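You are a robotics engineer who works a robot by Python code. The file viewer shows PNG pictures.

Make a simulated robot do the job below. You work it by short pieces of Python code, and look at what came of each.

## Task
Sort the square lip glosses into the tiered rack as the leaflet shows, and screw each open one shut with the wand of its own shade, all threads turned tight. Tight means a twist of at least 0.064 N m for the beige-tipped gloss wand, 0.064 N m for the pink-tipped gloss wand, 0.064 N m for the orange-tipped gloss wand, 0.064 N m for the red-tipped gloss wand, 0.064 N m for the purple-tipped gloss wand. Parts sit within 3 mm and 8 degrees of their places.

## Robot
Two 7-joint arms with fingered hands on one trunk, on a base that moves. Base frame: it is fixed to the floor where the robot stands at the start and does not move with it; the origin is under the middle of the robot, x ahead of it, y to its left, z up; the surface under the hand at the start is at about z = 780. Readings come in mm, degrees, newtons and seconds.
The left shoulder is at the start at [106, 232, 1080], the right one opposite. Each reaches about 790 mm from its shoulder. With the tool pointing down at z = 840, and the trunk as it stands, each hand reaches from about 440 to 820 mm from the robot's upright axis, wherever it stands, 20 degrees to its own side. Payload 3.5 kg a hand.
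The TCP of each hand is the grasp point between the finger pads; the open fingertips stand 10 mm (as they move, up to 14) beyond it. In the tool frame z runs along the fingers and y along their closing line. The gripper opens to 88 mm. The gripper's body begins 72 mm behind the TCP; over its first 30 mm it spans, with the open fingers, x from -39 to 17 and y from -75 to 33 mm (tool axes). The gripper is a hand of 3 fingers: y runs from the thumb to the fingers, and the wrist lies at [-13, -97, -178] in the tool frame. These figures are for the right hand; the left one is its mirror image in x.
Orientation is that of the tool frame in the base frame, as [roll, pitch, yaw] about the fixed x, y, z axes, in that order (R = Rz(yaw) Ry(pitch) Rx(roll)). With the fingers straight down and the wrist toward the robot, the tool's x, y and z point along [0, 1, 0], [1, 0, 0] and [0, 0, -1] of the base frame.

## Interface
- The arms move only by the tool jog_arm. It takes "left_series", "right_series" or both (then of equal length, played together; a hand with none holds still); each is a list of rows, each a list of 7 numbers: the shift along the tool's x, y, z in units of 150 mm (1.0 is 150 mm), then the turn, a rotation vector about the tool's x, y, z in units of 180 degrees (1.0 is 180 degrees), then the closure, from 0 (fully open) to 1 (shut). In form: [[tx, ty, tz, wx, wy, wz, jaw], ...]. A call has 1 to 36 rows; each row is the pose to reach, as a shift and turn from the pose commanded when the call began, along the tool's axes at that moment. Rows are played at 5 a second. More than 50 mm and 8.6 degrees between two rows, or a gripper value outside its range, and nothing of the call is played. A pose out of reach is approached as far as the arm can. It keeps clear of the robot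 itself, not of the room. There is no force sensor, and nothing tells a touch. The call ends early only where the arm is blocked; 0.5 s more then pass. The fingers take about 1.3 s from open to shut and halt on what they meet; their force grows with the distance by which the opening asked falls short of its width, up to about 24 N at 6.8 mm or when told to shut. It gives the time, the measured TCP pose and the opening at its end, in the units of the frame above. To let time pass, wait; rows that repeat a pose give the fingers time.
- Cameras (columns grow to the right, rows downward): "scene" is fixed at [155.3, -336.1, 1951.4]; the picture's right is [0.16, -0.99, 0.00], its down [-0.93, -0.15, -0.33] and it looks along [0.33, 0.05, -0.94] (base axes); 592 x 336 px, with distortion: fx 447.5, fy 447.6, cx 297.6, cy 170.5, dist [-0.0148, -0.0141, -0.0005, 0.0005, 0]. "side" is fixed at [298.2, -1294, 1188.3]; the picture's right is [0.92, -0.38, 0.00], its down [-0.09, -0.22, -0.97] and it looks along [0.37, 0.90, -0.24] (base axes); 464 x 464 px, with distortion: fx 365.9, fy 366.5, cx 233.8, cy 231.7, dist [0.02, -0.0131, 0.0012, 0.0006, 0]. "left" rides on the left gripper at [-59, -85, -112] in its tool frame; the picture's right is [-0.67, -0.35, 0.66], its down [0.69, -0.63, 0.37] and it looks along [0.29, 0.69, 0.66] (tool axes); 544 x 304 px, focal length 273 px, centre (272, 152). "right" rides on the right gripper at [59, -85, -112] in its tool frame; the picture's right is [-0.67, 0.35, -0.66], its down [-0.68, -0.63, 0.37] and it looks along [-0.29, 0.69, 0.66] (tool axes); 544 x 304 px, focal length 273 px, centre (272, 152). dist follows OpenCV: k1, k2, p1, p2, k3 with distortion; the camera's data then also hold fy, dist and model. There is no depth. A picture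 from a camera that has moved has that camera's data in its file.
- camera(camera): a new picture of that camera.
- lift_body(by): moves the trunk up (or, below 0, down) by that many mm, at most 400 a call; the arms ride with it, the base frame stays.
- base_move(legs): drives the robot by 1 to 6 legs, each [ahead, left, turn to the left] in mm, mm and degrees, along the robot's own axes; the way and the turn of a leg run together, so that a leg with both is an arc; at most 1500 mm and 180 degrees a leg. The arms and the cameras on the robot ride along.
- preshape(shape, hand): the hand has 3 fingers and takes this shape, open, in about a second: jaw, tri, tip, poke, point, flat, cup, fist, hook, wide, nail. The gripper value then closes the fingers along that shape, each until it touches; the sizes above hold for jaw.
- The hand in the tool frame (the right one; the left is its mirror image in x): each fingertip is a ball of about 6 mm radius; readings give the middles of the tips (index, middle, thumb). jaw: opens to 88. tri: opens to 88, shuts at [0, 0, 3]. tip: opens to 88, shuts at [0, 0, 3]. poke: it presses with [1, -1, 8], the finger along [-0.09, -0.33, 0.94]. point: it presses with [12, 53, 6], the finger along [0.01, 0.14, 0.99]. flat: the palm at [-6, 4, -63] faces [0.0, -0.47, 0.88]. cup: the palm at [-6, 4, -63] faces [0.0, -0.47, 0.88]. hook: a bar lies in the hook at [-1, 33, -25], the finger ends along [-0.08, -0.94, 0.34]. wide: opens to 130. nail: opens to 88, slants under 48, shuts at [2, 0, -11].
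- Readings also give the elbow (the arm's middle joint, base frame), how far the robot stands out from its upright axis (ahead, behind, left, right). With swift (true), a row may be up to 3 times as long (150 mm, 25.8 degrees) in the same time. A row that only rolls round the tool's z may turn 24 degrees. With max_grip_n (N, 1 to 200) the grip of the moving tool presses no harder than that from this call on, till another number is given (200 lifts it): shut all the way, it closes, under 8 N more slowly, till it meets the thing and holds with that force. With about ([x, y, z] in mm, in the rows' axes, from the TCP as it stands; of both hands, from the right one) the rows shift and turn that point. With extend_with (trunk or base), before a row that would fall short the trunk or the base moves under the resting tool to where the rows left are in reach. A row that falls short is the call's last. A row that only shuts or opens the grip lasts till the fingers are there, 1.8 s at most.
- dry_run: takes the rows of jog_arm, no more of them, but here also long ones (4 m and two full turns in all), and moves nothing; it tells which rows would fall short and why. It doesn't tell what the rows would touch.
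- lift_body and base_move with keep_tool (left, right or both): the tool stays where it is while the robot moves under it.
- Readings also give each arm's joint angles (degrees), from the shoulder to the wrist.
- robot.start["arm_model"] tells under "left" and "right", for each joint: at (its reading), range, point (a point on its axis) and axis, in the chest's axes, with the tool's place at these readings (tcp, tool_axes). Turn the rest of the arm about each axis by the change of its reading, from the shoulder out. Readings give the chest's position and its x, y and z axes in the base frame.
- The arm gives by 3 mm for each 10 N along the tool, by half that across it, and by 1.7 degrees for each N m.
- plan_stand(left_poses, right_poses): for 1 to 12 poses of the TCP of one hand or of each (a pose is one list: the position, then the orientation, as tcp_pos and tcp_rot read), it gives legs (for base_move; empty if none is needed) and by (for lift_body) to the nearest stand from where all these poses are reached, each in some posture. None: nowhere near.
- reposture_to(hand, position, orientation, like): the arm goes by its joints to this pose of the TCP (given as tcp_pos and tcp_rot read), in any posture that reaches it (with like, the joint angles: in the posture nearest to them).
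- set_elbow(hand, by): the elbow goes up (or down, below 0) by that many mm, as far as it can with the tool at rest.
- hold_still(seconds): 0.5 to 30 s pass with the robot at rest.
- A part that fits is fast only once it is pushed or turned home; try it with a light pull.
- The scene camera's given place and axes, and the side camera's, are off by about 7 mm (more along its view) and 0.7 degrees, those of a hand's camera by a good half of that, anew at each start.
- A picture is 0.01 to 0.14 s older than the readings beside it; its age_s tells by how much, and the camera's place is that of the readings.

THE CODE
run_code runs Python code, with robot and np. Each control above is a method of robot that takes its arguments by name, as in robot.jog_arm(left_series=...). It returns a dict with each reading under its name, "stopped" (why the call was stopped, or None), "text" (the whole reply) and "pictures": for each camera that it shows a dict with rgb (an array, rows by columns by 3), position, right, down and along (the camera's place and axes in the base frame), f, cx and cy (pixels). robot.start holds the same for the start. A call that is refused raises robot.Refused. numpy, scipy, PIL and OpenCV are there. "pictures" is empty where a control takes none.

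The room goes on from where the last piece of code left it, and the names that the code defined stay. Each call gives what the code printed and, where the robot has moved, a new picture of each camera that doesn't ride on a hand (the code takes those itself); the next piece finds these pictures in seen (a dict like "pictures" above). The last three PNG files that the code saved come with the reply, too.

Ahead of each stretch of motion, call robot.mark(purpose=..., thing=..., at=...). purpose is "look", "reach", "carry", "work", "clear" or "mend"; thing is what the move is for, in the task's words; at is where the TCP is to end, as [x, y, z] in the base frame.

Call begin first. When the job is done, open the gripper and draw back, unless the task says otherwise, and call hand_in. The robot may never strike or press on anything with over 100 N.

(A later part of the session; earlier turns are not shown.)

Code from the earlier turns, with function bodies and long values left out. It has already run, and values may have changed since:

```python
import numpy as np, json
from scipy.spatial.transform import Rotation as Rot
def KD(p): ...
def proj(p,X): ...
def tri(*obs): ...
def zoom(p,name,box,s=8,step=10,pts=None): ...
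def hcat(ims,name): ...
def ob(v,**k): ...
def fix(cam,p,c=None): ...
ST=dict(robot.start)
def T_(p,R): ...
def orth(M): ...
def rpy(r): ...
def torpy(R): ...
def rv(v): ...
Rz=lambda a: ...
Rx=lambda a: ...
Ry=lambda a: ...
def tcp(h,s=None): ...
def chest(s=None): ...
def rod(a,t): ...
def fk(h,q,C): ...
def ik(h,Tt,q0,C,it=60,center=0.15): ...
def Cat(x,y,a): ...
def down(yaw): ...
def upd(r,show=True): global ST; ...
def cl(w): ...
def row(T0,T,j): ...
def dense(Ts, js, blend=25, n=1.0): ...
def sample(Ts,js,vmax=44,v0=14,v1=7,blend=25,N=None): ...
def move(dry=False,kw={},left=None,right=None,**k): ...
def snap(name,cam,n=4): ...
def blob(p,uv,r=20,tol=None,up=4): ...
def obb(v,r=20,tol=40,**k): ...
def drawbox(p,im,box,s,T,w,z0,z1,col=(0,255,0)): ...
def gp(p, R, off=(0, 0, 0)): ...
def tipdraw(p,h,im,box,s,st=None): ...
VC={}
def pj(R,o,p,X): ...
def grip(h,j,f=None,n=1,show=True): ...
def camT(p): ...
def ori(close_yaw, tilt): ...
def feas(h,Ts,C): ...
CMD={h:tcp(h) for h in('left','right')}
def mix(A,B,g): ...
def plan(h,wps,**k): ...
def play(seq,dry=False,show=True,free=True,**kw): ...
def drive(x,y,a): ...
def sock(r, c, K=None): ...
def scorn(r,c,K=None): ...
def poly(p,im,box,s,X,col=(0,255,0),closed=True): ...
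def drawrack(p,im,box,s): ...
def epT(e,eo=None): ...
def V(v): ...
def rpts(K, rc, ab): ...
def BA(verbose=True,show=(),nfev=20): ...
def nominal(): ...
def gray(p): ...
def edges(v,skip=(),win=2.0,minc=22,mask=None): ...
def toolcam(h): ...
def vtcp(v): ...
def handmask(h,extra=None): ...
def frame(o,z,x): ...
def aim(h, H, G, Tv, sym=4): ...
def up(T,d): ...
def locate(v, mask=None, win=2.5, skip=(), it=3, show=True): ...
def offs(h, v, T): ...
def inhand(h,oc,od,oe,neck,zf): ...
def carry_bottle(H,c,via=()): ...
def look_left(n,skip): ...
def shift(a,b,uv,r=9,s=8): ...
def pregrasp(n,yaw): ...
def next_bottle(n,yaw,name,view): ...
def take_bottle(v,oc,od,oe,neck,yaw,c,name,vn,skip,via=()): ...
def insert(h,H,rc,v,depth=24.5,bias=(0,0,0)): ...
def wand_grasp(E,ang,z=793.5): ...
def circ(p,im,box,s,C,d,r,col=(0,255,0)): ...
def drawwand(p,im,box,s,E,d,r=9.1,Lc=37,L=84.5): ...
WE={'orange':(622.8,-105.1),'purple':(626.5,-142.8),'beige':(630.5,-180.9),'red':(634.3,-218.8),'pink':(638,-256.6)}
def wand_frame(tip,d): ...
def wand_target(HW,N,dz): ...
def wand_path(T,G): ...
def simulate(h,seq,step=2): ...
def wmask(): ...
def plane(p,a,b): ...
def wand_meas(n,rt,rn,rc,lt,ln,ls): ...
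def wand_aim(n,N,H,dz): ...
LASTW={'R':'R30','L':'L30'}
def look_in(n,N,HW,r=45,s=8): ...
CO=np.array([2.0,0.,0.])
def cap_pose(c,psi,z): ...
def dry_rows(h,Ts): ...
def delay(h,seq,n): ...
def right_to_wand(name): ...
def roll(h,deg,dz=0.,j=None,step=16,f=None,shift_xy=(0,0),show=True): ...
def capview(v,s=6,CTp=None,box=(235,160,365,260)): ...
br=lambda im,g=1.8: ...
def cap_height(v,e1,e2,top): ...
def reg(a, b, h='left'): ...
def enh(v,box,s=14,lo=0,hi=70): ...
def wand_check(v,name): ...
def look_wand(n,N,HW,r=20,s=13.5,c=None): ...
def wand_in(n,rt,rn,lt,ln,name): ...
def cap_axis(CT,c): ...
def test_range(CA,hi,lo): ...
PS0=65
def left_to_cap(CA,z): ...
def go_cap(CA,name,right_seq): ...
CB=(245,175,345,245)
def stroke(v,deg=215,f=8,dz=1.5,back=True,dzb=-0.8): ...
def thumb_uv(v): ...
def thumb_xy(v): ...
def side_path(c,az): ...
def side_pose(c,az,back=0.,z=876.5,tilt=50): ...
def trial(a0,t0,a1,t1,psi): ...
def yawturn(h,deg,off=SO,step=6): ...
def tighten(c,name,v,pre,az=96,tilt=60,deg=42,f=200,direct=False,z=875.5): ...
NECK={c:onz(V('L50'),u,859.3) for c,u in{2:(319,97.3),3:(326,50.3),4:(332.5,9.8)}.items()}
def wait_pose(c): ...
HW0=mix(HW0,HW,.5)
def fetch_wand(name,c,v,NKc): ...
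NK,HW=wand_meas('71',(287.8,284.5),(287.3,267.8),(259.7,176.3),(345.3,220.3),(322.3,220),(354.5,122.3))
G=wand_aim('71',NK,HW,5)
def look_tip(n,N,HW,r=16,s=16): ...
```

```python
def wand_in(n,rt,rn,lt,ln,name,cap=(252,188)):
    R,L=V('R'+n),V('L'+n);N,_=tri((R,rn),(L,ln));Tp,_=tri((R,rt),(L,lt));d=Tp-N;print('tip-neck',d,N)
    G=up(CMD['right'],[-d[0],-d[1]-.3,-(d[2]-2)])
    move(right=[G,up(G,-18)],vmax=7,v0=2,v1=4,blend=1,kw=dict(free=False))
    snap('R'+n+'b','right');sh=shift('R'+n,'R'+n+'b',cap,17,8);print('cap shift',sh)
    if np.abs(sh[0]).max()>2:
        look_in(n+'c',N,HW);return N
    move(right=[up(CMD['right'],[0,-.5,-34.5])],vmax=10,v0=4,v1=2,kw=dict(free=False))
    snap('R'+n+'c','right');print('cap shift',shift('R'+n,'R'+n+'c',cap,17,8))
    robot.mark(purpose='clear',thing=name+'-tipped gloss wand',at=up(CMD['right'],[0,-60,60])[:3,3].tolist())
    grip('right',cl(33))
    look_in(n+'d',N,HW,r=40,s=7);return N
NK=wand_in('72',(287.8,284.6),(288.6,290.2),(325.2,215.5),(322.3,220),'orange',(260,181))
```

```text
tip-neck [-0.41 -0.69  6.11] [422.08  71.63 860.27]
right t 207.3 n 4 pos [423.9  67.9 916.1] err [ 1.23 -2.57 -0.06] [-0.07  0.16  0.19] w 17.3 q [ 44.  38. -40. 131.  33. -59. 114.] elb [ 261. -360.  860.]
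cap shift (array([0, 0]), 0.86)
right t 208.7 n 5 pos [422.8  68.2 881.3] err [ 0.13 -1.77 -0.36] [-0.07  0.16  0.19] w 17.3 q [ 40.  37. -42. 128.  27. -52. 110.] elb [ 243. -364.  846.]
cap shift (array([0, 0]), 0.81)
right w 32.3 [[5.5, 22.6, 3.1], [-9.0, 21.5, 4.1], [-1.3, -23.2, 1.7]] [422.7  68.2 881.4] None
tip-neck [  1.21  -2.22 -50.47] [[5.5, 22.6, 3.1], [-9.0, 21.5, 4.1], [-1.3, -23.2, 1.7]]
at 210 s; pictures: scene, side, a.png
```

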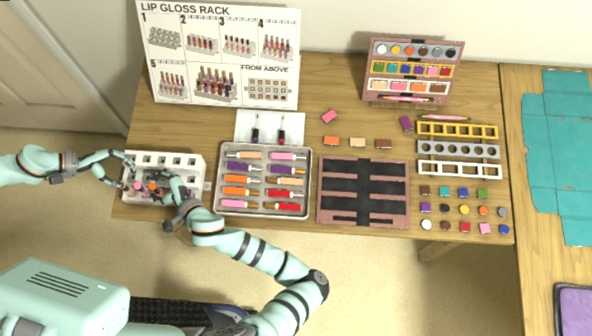

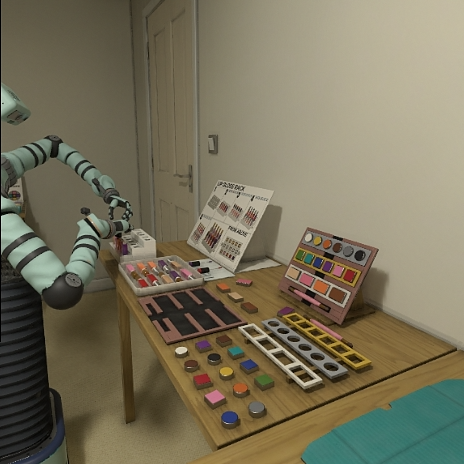

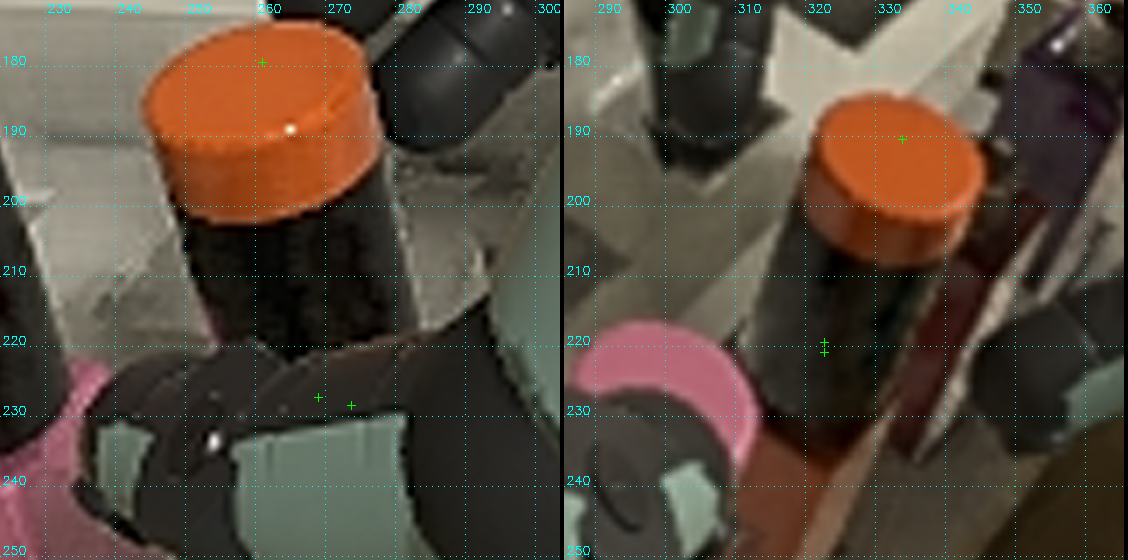

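```python
CT,e=tri((V('R72d'),(260,182.8)),(V('L72d'),(333.2,192.7)));print(CT,e,sock(0,2)[:3,3])
def left_to_cap(CA,z,psi_mid=10):
    T=CMD['left'];M=cap_pose(CA+[3,22,0],psi_mid,922)
    return plan('left',[M,(cap_pose(CA,PS0-8,918),cl(29)),cap_pose(CA,PS0,905),cap_pose(CA,PS0,z)],blend=15)
def go_cap(CA,name,right_seq,dl=3):
    for pm in(10,-20,30,-40):
        ls=left_to_cap(CA,CA[2]-7.5,pm)
        ext=[(cap_pose(CA,a,884),0.6) for a in list(np.linspace(PS0,PS0-215,9))+list(np.linspace(PS0-215,PS0,7))]
        k=[ls[i] for i in np.unique(np.linspace(0,len(ls)-1,min(len(ls),19)).round().astype(int))]+ext
        t=robot.dry_run(left_series=[row(CMD['left'],*x) for x in k])['text']
        if 'every row' in t: break
        print(pm,t[:200])
    else: return False
    seq={'right':right_seq,'left':delay('left',ls,dl)}
    if 'every row' not in play(seq,dry=True)['text']: return False
    robot.mark(purpose='reach',thing=name+'-tipped gloss wand',at=[float(CA[0]),float(CA[1]),float(CA[2]-7.5)])
    play(seq);return True
CA=cap_axis(CT,2);CA[2]=892.3
if go_cap(CA,'orange',right_to_wand('red')):
    a=capview('L73',8,CT,box=CB);print((vtcp('L73')@np.append(CO,1))[:3],CA)
    hcat([br(a,1.3),wand_check('R74','red')],'a.png')
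```

```text
[422.98  70.15 892.04] [0.2, 0.2] [423.24  69.56 813.33]
21 rows; every row is in reach
left fingertips at the last pose, as now bent (base frame): [[438.0, 86.0, 881.0], [425.0, 93.0, 880.0], [415.0, 49.0, 882.0]]
right fingertips at the last pose, as now bent (base frame): [[642.0, -195.0, 818.0], [655.0, -194.0, 823.0], [652.0, -239.0, 822.0]]
right t 215.3 n 21 pos [ 645.8 -216.7  822.8] err [-2.21 -0.73 -1.27] [ 0.07  0.21 -0.16] w 30.6 q [ 69.  61. -50.  69. 129. -67. -70.] elb [ 317. -415. 1008.]
left t 215.3 n 21 pos [426.   68.3 884.8] err [ 1.07 -0.71  0.  ] [-0.08 -0.18  0.1 ] w 29.7 q [ 153.   13. -133.  102.  140.  -72.  165.] elb [ 249.  130. 1284.]
L73 edges 59 rms 0.72 d [-0.1  -0.05 -0.37] [-0.62 -0.46  0.45] tcp [426.01  68.56 883.79]
[424.19  69.4  883.79] [423.11  69.86 892.3 ]
at 215 s; pictures: scene, side, a.png
```

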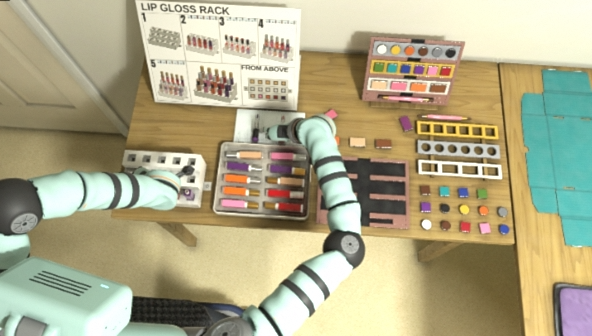

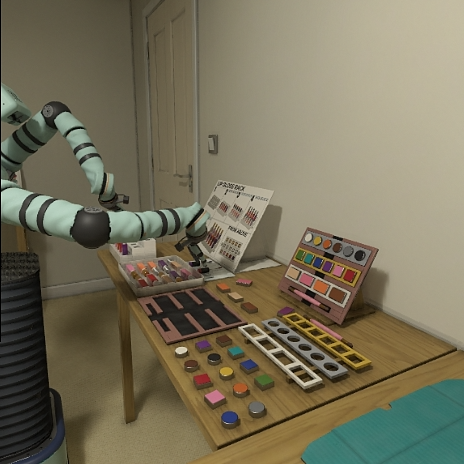

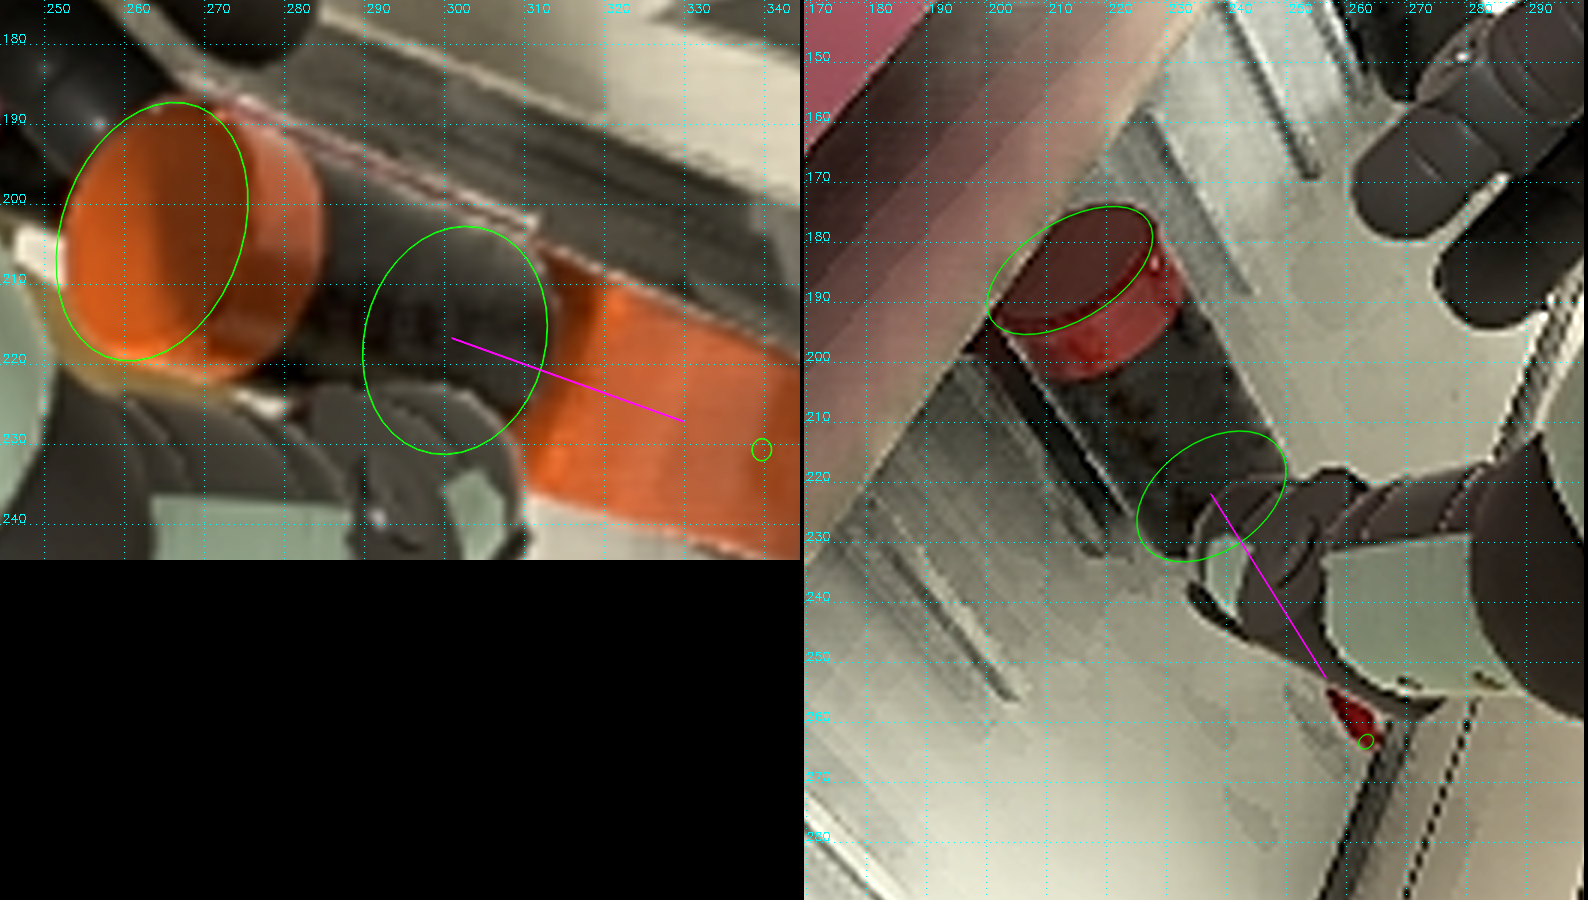

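```python
import inspect
robot.mark(purpose='work',thing='orange-tipped gloss wand',at=[423.1,69.9,880.0])
stroke('L75',dz=2.0,dzb=-1)
stroke('L76',dz=1.3,dzb=-0.8)
snap('L77','left')
box=(235,150,345,260)
hcat([br(zoom(V(v),None,box,4,0),1.2) for v in ('L75a','L75b','L76b','L77')],'a.png')
```

```text
t 220.1 axis at [422.1   70.17 882.71] err [-1.28  0.49 -0.1 ] [-0.25  0.12 -0.03] w 8.7 [[-5.2, 7.9, 3.3], [10.3, 9.6, 3.5], [0.3, -13.2, 3.3]] q [ 128.   33. -125.   80.  -36.   86.   32.] None
thumb shift (array([-2, -3]), 0.86)
t 224.3 axis at [422.59  69.04 883.  ] err [-0.8  -0.63 -0.8 ] [-0.07  0.09  0.07] w 26.1 [[-5.0, 19.0, 2.2], [10.2, 18.9, 2.3], [-0.2, -18.7, 2.2]] q [ 149.   15. -130.  102.  136.  -77.  169.] None
t 229.1 axis at [425.01  71.17 881.7 ] err [ 1.62  1.49 -0.8 ] [-0.07 -0.    0.27] w 13.0 [[-5.9, 10.8, 2.5], [9.2, 11.5, 3.5], [-0.4, -10.6, 1.4]] q [ 129.   32. -128.   80.  -33.   85.   30.] None
thumb shift (array([-1, -1]), 0.81)
t 233.1 axis at [421.78  70.24 883.6 ] err [-1.6   0.57  0.3 ] [-0.25  0.17  0.17] w 25.7 [[-5.9, 19.0, 2.9], [9.0, 18.9, 3.0], [-0.1, -19.1, 2.4]] q [ 150.   15. -131.  102.  138.  -75.  168.] None
at 233 s; pictures: scene, side, a.png
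```

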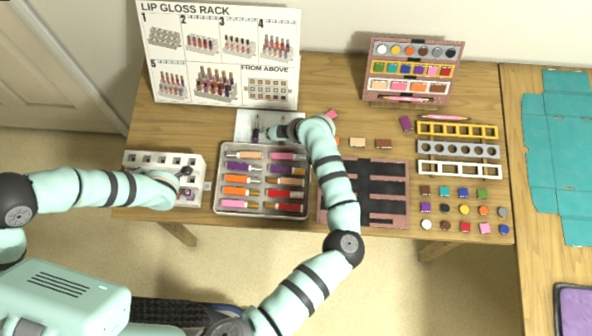

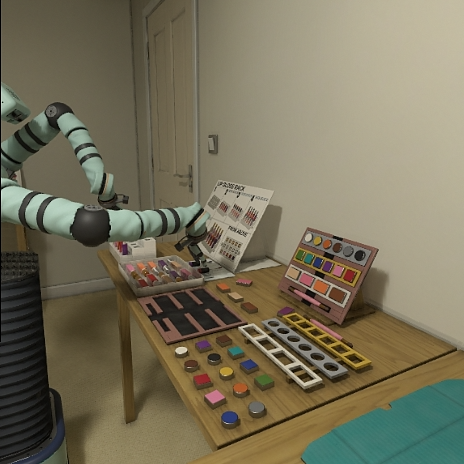

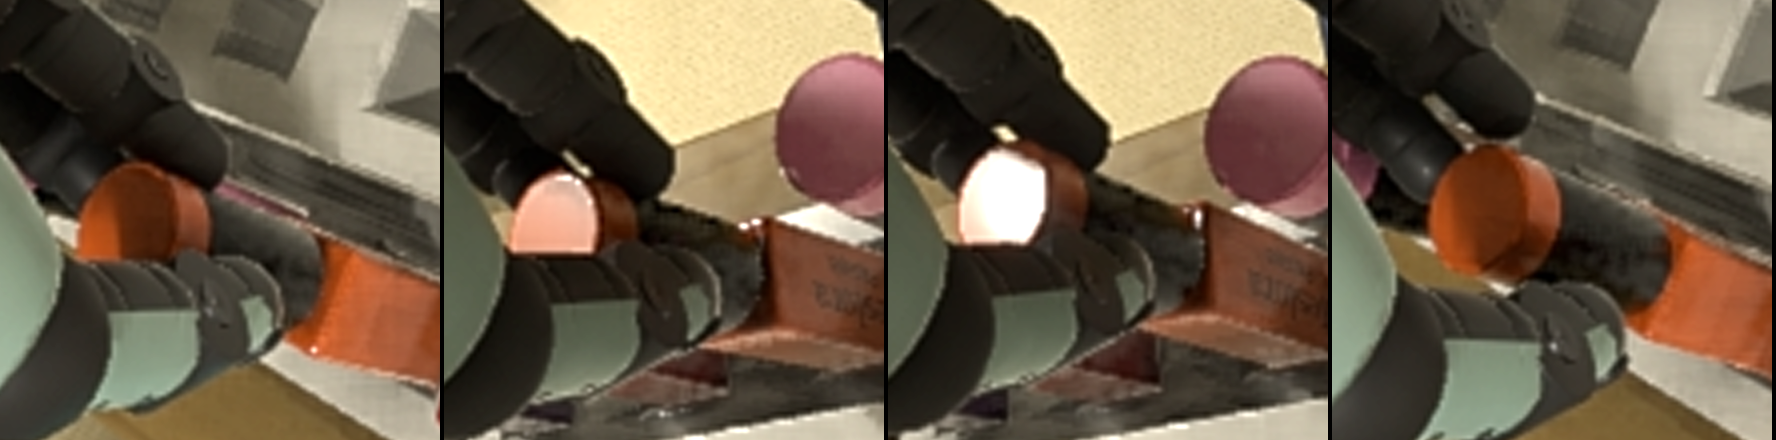

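```python
robot.mark(purpose='work',thing='orange-tipped gloss wand',at=[423.1,69.9,881.0])
stroke('L78',deg=160,f=12,dz=0.8,back=False)
box=(235,150,345,260)
hcat([br(zoom(V(v),None,box,5,0),1.2) for v in ('L78a','L78b')],'a.png')
```

```text
t 237.1 axis at [423.39  69.33 883.9 ] err [ 0.01 -0.35  1.4 ] [ 0.03  0.14 -0.03] w 10.4 [[-4.8, 10.4, 3.5], [9.9, 9.9, 3.1], [-3.5, -11.1, 2.2]] q [ 142.   38. -143.  103.   14.   38.   62.] None
thumb shift (array([ 4, -6]), 0.82)
at 237 s; pictures: scene, side, a.png
```

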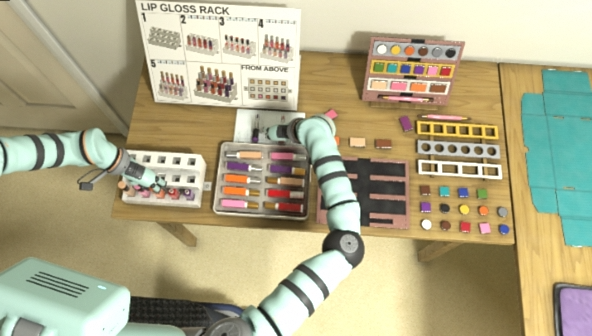

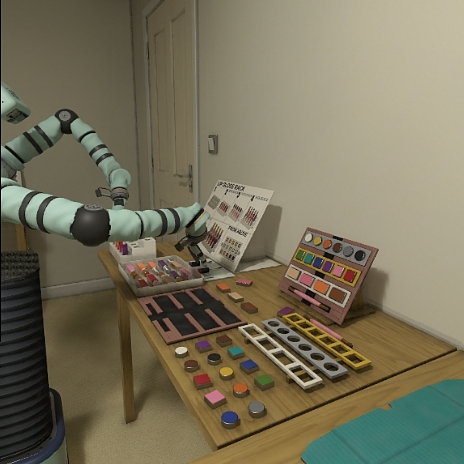

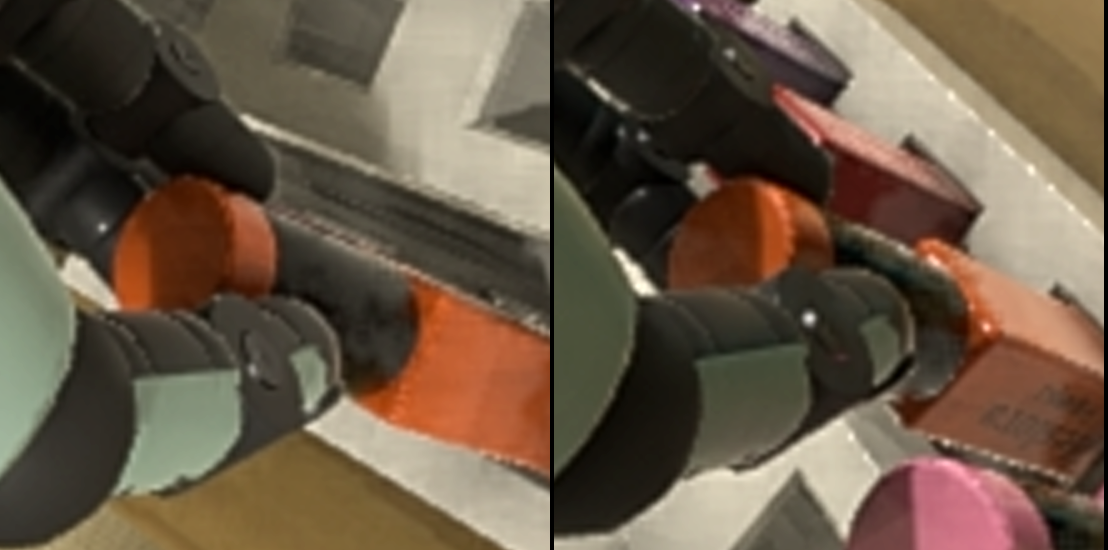

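```python
c=np.array([423.1,69.9,0.])
grip('left',cl(30))
print(tighten(c,'orange','L79',pre=[up(CMD['left'],22),cap_pose(c+[0,10,0],-60,915)]))
```

```text
left w 29.5 [[-5.1, 21.0, 2.8], [9.2, 21.4, 3.2], [-0.7, -21.9, 1.8]] [419.6  71.1 881.4] None
25 rows; every row is in reach
left fingertips at the last pose, as now bent (base frame): [[439.0, 57.0, 882.0], [443.0, 63.0, 870.0], [404.0, 81.0, 879.0]]
left t 242.8 n 20 pos [422.2  71.9 878.8] err [-0.52  0.07 -0.49] [ 0.09  0.07 -0.26] w 29.8 q [ 64.  66. -68. 134.  19. -47. 154.] elb [ 200.  479. 1001.]
L79a edges 23 rms 0.49 d [ 0.09 -0.03  0.03] [-0.1  -0.25  0.02] tcp [423.17  72.18 878.22]
off centre [ 0.44  0.36 -1.08]
left w 10.6 [[-7.9, 11.5, 3.1], [10.9, 11.1, 2.8], [-0.2, -12.2, 1.3]] [424.1  72.7 879.4] None
left t 247.0 n 7 pos [425.3  72.8 879.2] err [1.32 1.19 0.03] [ 0.34 -0.16  0.41] w 9.7 q [ 100.   64. -108.  106.   12.   27.  124.] elb [ 258.  438. 1117.]
[[-7.4, 9.2, 2.5], [9.5, 8.6, 2.0], [-2.2, -13.2, 3.3]]
left w 31.5 [[-5.2, 21.3, 3.0], [9.1, 21.1, 2.2], [-1.1, -22.3, 2.3]] [422.2  72.4 879.8] None
(array([ 0.31, -0.08,  0.26, -1.09, -0.98,  0.56]), 375, 0.05744825784531571) twist 0.23360655850894532
True
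at 248 s; pictures: scene, side, a.png
```

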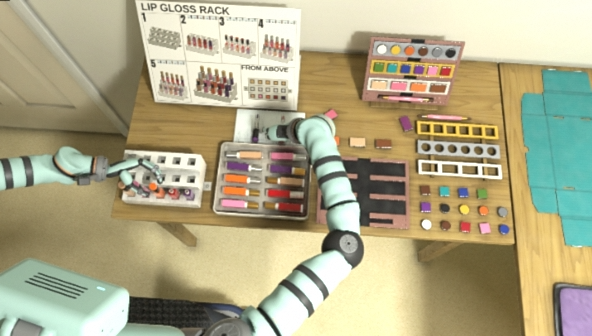

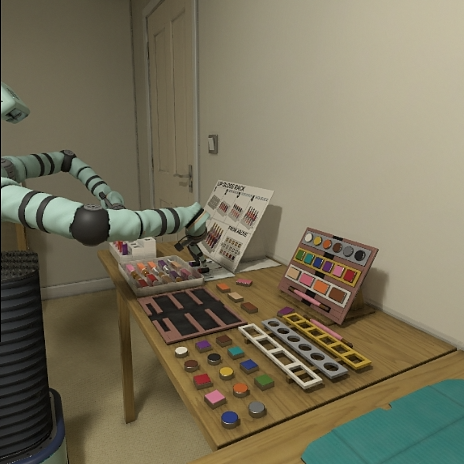

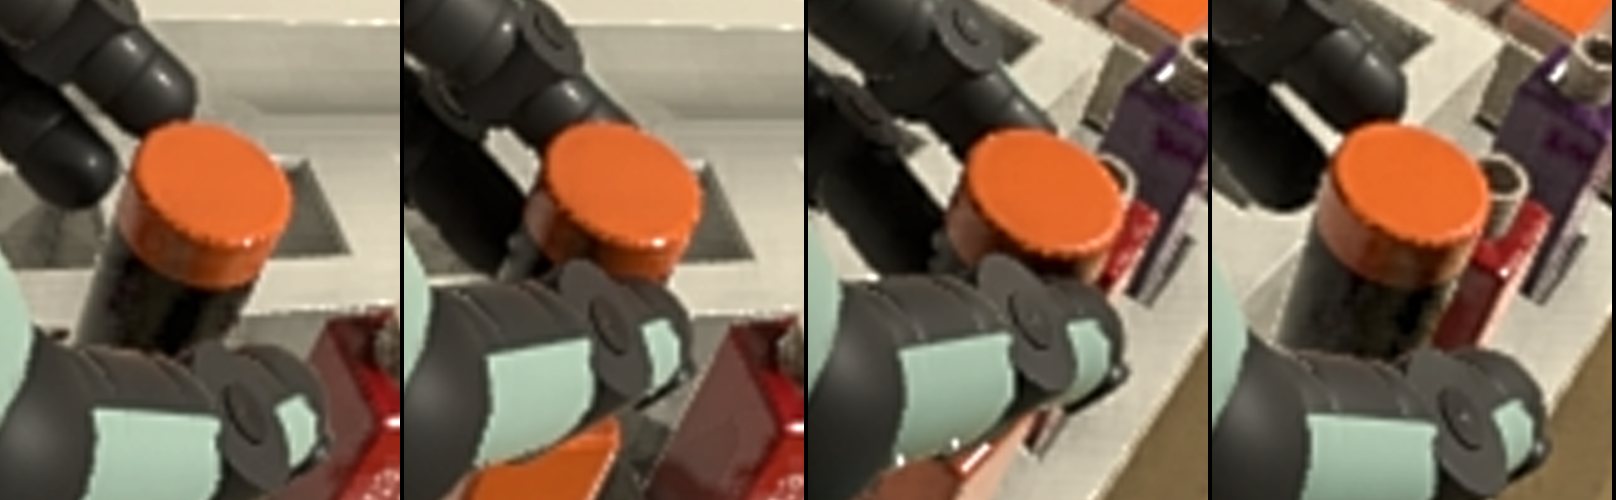

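```python
def fetch_wand(name,c,v,NKc,dzz=-0.3):
    G=offs('right',v,wand_grasp(WE[name],5.5,793.2))
    robot.mark(purpose='reach',thing=name+'-tipped gloss wand',at=G[:3,3].tolist())
    T=CMD['left']
    play({'right':plan('right',[up(G,14),up(G,dzz)],blend=5,vmax=20),'left':plan('left',[up(T@T_([0,0,-6],np.eye(3)),20),wait_pose(c)],blend=8,vmax=30)})
    grip('right',1.0,6,n=2)
    snap(v+'g','right')
    assert 7<ST['right_grip_width']<19
    G=wand_target(HW0,NKc,10);w=wand_path(CMD['right'],G)
    robot.mark(purpose='carry',thing=name+'-tipped gloss wand',at=up(G,-60)[:3,3].tolist())
    move(right=w)
NK=NECK[3]
fetch_wand('red',3,'R74',NK)
look_wand('80',NK,HW0,c=3)
```

```text
right t 250.0 n 5 pos [ 648.9 -214.2  797.6] err [-0.41  0.68  1.52] [-0.17 -0.15  0.34] w 29.6 q [ 67.  58. -50.  65. 128. -65. -75.] elb [ 320. -404. 1000.]
left t 250.0 n 5 pos [430.9  87.2 919. ] err [-0.2  -1.12  0.2 ] [-0.21  0.02  0.01] w 31.4 q [ 113.   70. -114.  115.   14.   14.  134.] elb [ 232.  449. 1172.]
right w 10.7 [[5.0, 7.6, 5.1], [-10.7, 7.7, 3.7], [0.5, -18.0, 2.5]] [ 647.5 -211.9  797.2] None
right t 256.5 n 20 pos [429.7  24.7 937.1] err [ 1.28 -1.15 -2.85] [-0.17 -0.    0.06] w 9.0 q [ 70.  65. -60. 134.  44. -50. 140.] elb [ 311. -428. 1025.]
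few edges 0
[[5.0, 7.6, 5.1], [-9.0, 6.9, 4.4], [1.3, -18.0, 2.2]]
at 257 s; pictures: scene, side, a.png
```

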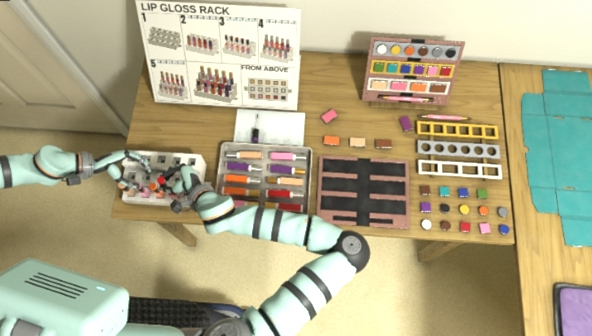

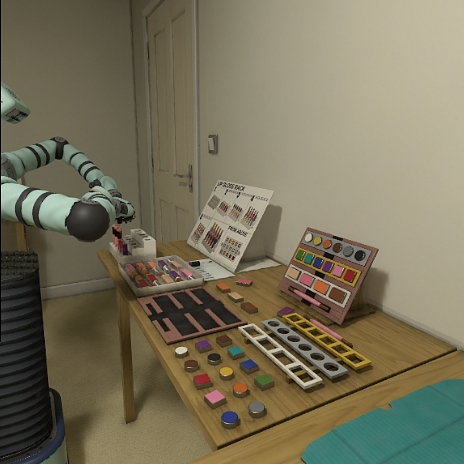

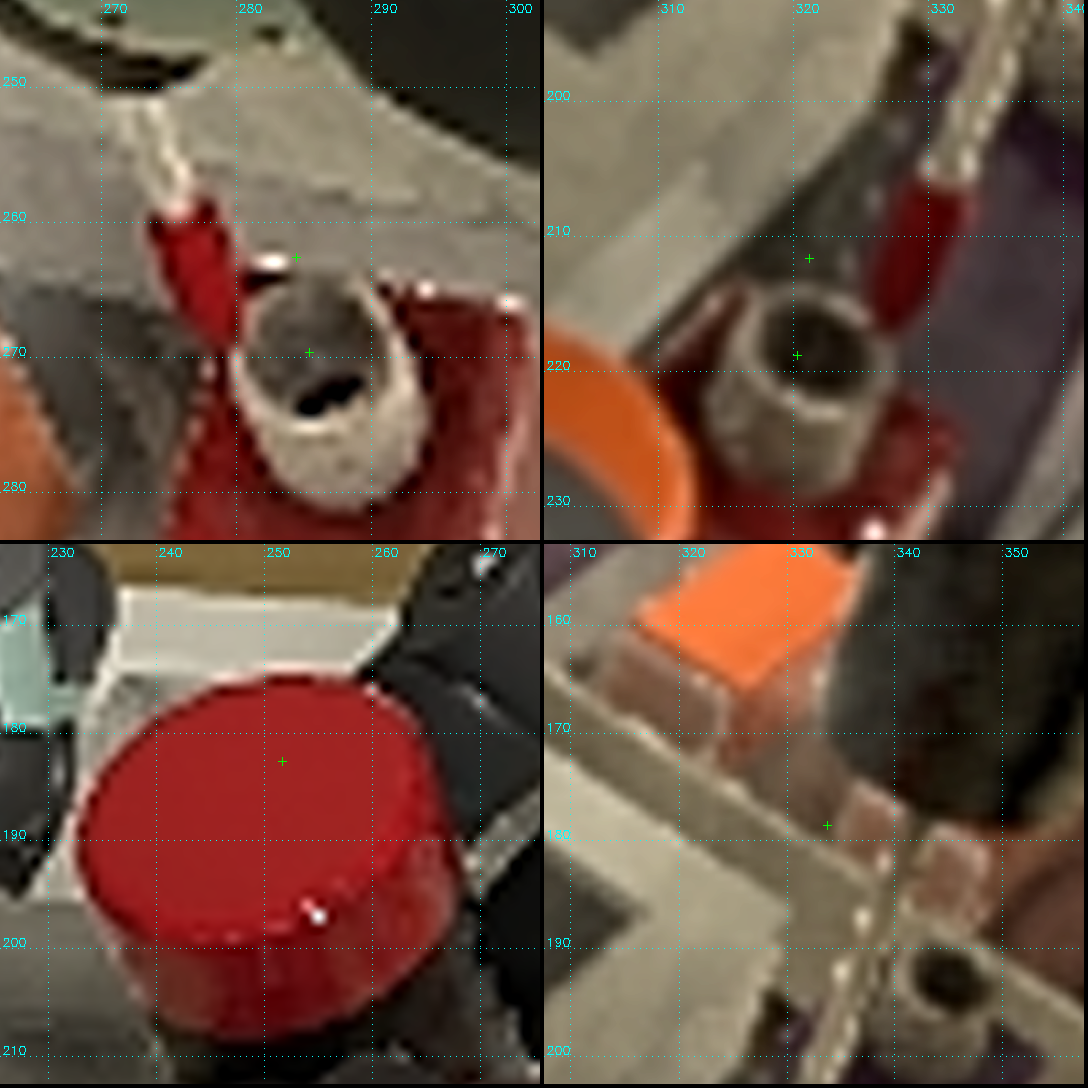

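```python
print(LASTW, VC['L80'], VC['R80'])
NK,HW=wand_meas('80',(278.6,268.3),(285.8,269.3),(248.8,187.0),(327.0,216.3),(321.6,218.5),(338.6,182))
hcat([br(zoom(V('R80'),None,(180,130,380,300),4.5),1.3),br(zoom(V('L80'),None,(230,90,430,260),4.5),1.3)],'a.png')
```

```text
{'R': 'R30', 'L': 'L80'} [0. 0. 0. 0. 0. 0.] [ 0.   -0.    0.   -0.86 -0.11  0.08]
neck [427.25  29.46 860.18] [0.3, 0.3] tip-neck [-4.34  1.74  8.69] [0.2, 0.2] dir [-2.66  0.36] tip in hand [-55.52  -4.57  41.03] top px [[247.17 183.19]] top in hand [15.73 -3.2  -3.45]
at 257 s; pictures: a.png
```

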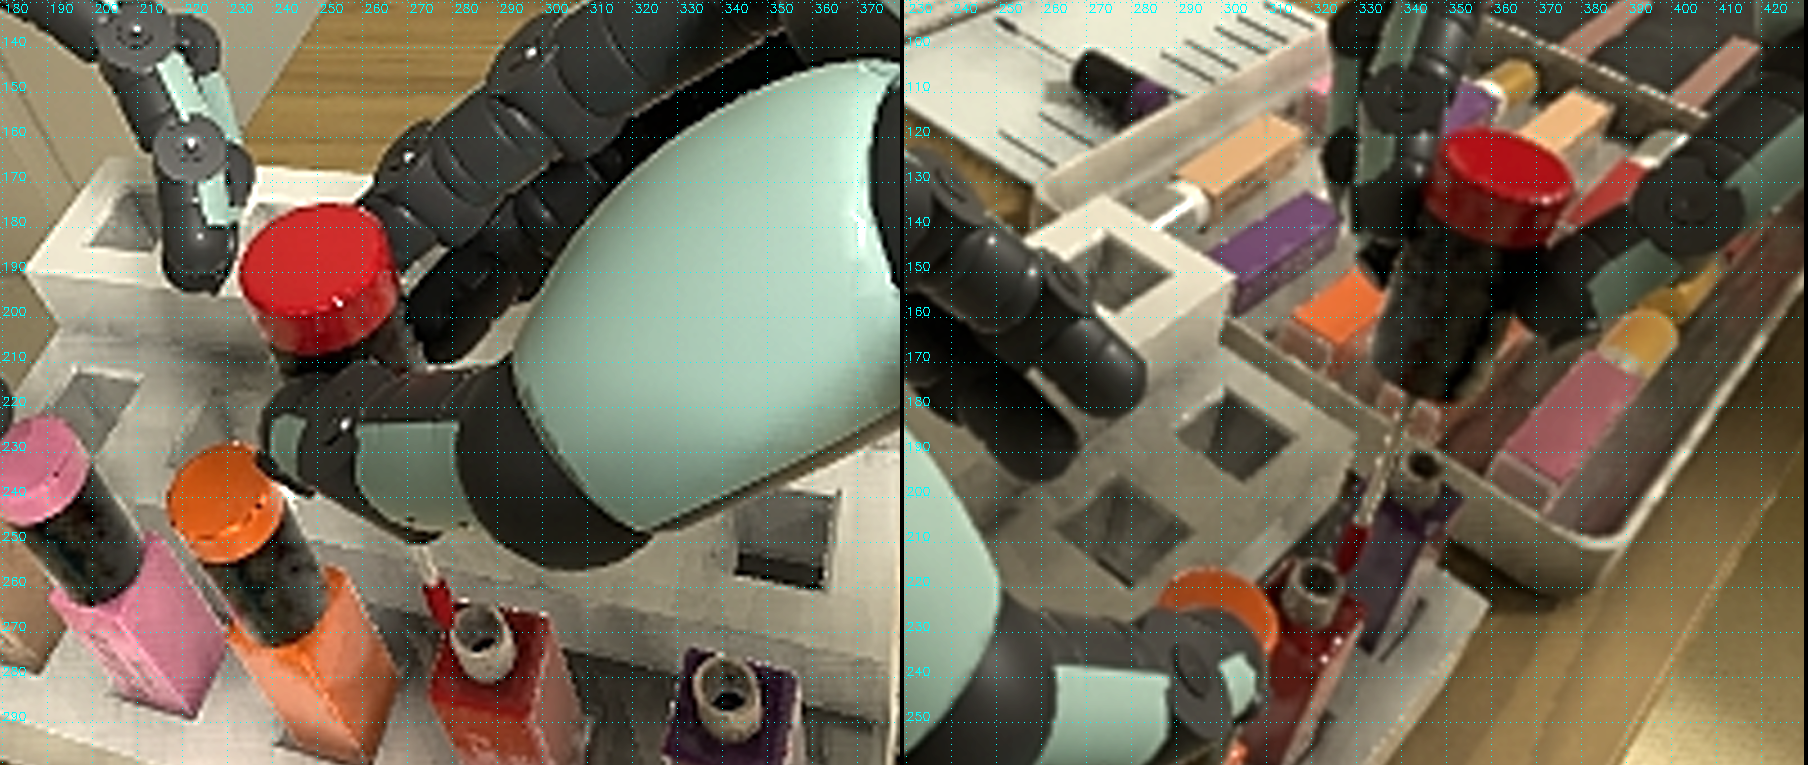

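```python
NK,HW=wand_meas('80',(278.6,268.3),(285.8,269.3),(248.8,187.0),(327.0,216.3),(321.6,218.5),(362.3,126))
robot.mark(purpose='carry',thing='red-tipped gloss wand',at=up(wand_aim('80',NK,HW,4.5),-54)[:3,3].tolist())
move(right=[wand_aim('80',NK,HW,4.5)],kw=dict(free=False))
look_tip('81',NK,HW)
```

```text
neck [427.25  29.46 860.18] [0.3, 0.3] tip-neck [-4.34  1.74  8.69] [0.2, 0.2] dir [-1.29  1.68] tip in hand [-55.52  -4.57  41.03] top px [[248.37 186.46]] top in hand [14.8  -5.38 -4.91]
right t 257.2 n 2 pos [432.2  24.5 935.1] err [ 0.67 -1.33 -0.22] [-0.1   0.28  0.03] w 9.0 q [ 71.  65. -61. 134.  44. -51. 139.] elb [ 314. -424. 1023.]
[[5.0, 7.6, 5.1], [-9.0, 6.9, 4.4], [1.3, -18.0, 2.2]]
at 257 s; pictures: scene, side, a.png
```

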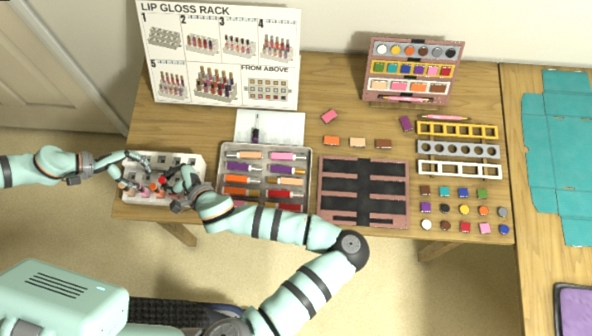

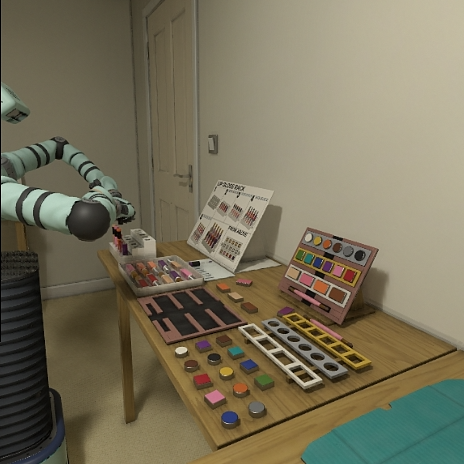

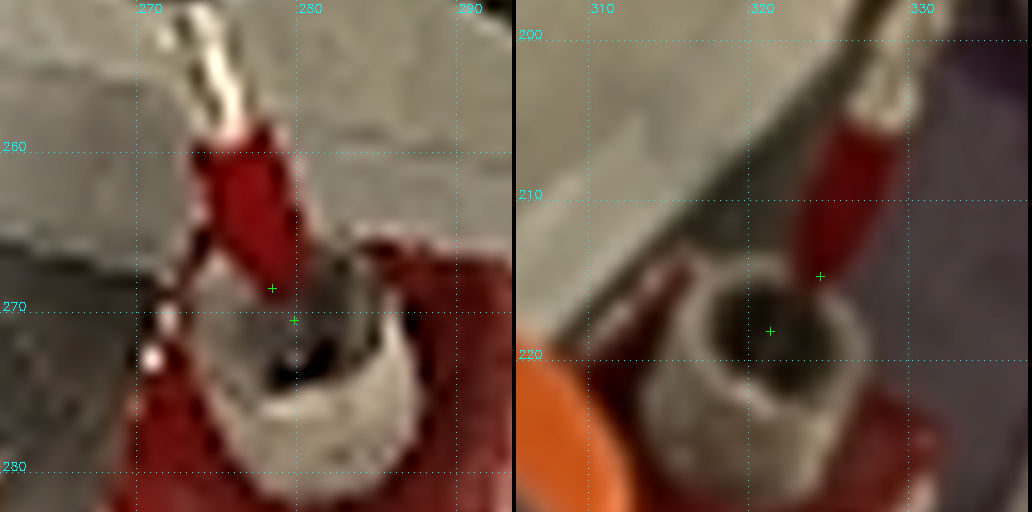

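```python
NK=wand_in('81',(279.2,268.6),(279.9,270.0),(324.2,215.2),(321.6,218.5),'red',cap=(249,188))
```

```text
tip-neck [-0.85 -0.82  4.36] [427.26  29.56 860.29]
right t 258.3 n 4 pos [433.8  26.9 916.3] err [1.43 0.55 1.34] [-0.1   0.28  0.13] w 9.0 q [ 68.  63. -61. 132.  41. -50. 138.] elb [ 310. -424. 1013.]
cap shift (array([0, 0]), 0.86)
right t 259.8 n 5 pos [431.9  26.2 879.4] err [-0.47  0.35 -1.06] [-0.1   0.28  0.13] w 9.0 q [ 63.  61. -62. 130.  33. -47. 138.] elb [ 302. -420.  986.]
cap shift (array([0, 0]), 0.88)
right w 31.5 [[4.7, 23.5, 3.6], [-9.1, 22.9, 3.5], [-0.6, -23.8, 2.7]] [432.   26.2 879.7] None
tip-neck [ -1.12   0.35 -49.09] [[4.7, 23.5, 3.6], [-9.1, 22.9, 3.5], [-0.6, -23.8, 2.7]]
at 261 s; pictures: scene, side, a.png
```

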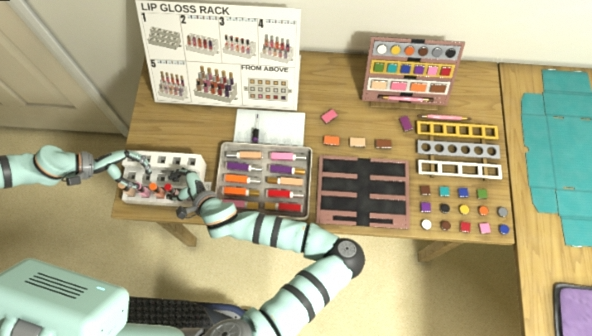

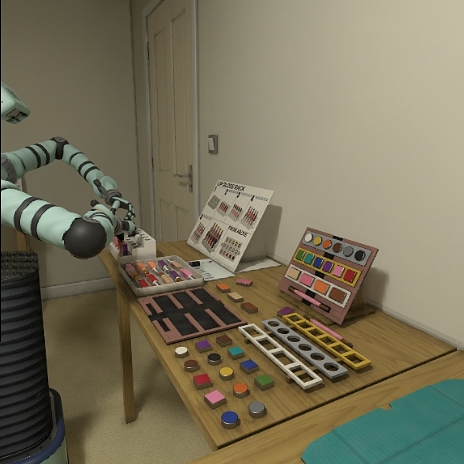

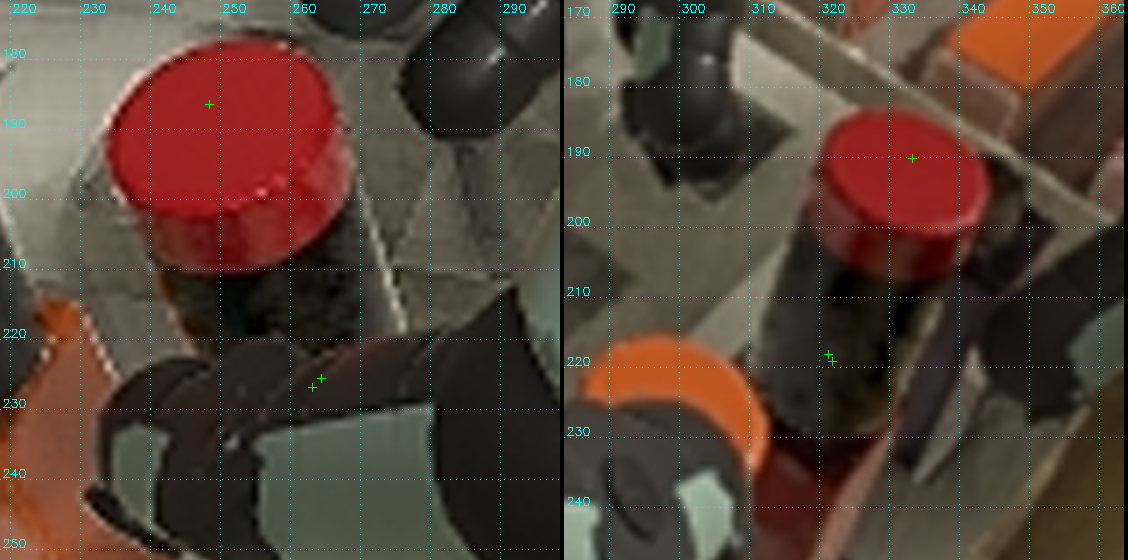

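```python
CT,e=tri((V('R81d'),(250.2,189.7)),(V('L81d'),(332.3,191.8)));print(CT,e,sock(0,3)[:3,3])
assert 890<CT[2]<895
CA=cap_axis(CT,3);CA[2]=892.3
print(go_cap(CA,'red',right_to_wand('purple')))
hcat([capview('L82',CTp=CA),wand_check('R82','purple')],'a.png')
print((vtcp('L82')@np.append(CO,1))[:3]-CA)
```

```text
[426.6   29.61 892.75] [0.1, 0.1] [427.09  29.7  813.33]
21 rows; every row is in reach
left fingertips at the last pose, as now bent (base frame): [[442.0, 46.0, 881.0], [429.0, 52.0, 881.0], [419.0, 9.0, 882.0]]
right fingertips at the last pose, as now bent (base frame): [[635.0, -117.0, 818.0], [648.0, -116.0, 824.0], [644.0, -164.0, 821.0]]
right t 266.7 n 21 pos [ 639.8 -140.4  823.3] err [-0.41 -0.43 -0.77] [-0.1   0.09 -0.24] w 29.4 q [ 79.  59. -67.  74. 127. -53. -65.] elb [ 340. -389. 1033.]
left t 266.7 n 21 pos [428.2  29.2 884.6] err [-0.46  0.39 -0.2 ] [-0.04 -0.09 -0.1 ] w 30.5 q [ 146.   12. -124.   94.  140.  -85.  172.] elb [ 268.  134. 1258.]
True
L82 edges 41 rms 0.49 d [ 0.02 -0.04 -0.2 ] [-0.82 -0.55  0.58] tcp [428.89  30.31 883.63]
[ 0.23  1.5  -8.67]
at 267 s; pictures: scene, side, a.png
```

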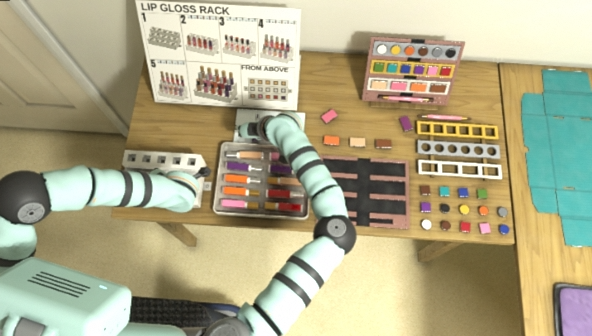

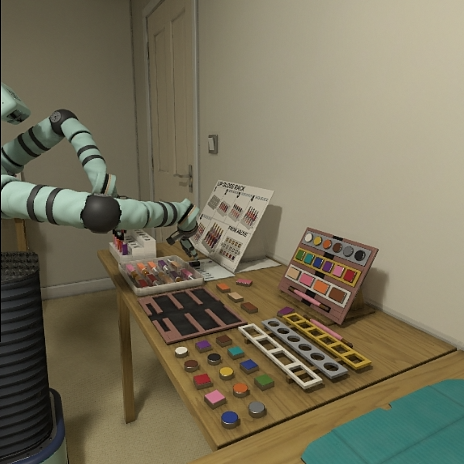

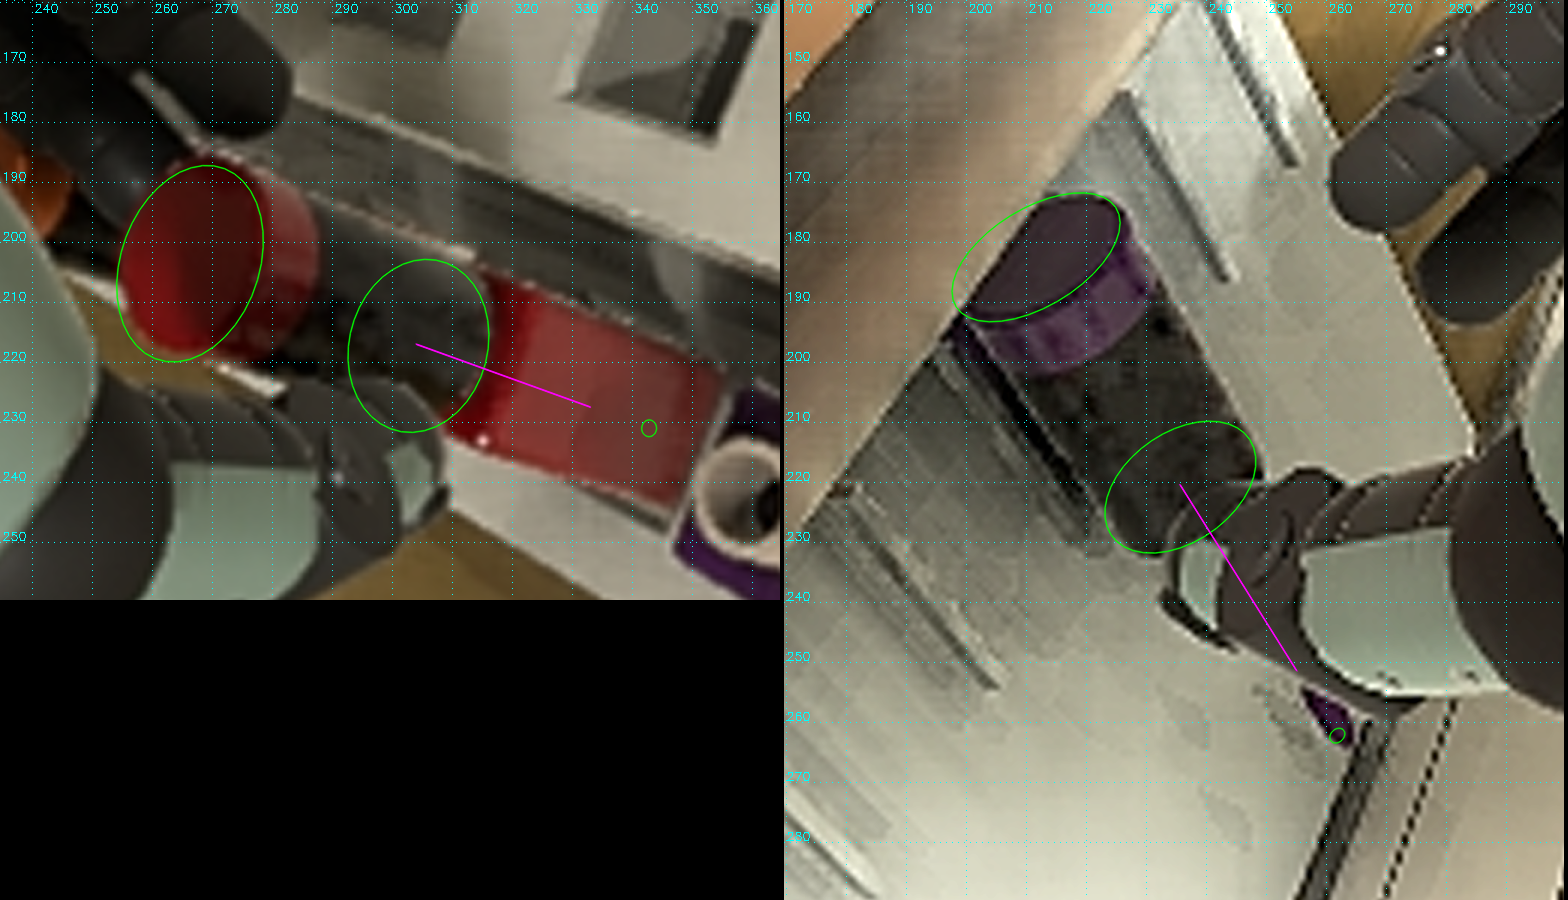

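```python
robot.mark(purpose='work',thing='red-tipped gloss wand',at=[float(CA[0]),float(CA[1]),881.0])
stroke('L83',dz=2.0,dzb=-1)
stroke('L84',dz=1.3,dzb=-0.8)
stroke('L85',deg=160,f=12,dz=0.8,back=False)
box=(235,150,345,260)
hcat([br(zoom(V(v),None,box,3.3,0),1.2) for v in ('L83a','L83b','L84b','L85a','L85b')],'a.png')
```

```text
t 271.8 axis at [425.5   29.27 881.7 ] err [-1.23 -0.48 -1.05] [-0.08 -0.03  0.02] w 12.5 [[-5.2, 11.2, 3.1], [8.9, 10.5, 2.6], [0.5, -13.0, 1.7]] q [  99.   32.  -74.   75.  161. -109.  -58.] None
thumb shift (array([0, 0]), 0.9)
t 275.7 axis at [426.69  30.54 883.  ] err [-0.04  0.79 -0.75] [0.14 0.07 0.12] w 25.2 [[-4.3, 19.7, 4.1], [8.9, 18.2, 3.3], [0.1, -19.8, 2.1]] q [ 146.   13. -123.   95.  140.  -87.  173.] None
t 280.6 axis at [426.6   30.17 883.  ] err [-0.13  0.42  0.55] [0.1  0.07 0.03] w 10.6 [[-4.2, 9.8, 4.3], [8.6, 9.8, 3.4], [-0.5, -12.8, 1.8]] q [  99.   32.  -75.   75.  162. -108.  -59.] None
thumb shift (array([-1, -1]), 0.92)
t 284.6 axis at [425.49  31.75 882.99] err [-1.24  1.99 -0.25] [-0.07 -0.16 -0.17] w 24.7 [[-5.3, 18.8, 3.9], [9.7, 18.7, 3.5], [-0.1, -20.8, 2.4]] q [ 145.   13. -123.   95.  139.  -86.  173.] None
t 288.9 axis at [426.59  30.13 882.01] err [-0.14  0.37 -0.45] [-0.01 -0.18  0.13] w 10.6 [[-4.7, 10.3, 2.8], [10.1, 10.6, 3.1], [-4.2, -11.4, 1.8]] q [108.  50. -92. 101. 137. -50. -29.] None
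thumb shift (array([ 4, -7]), 0.82)
at 289 s; pictures: scene, side, a.png
```

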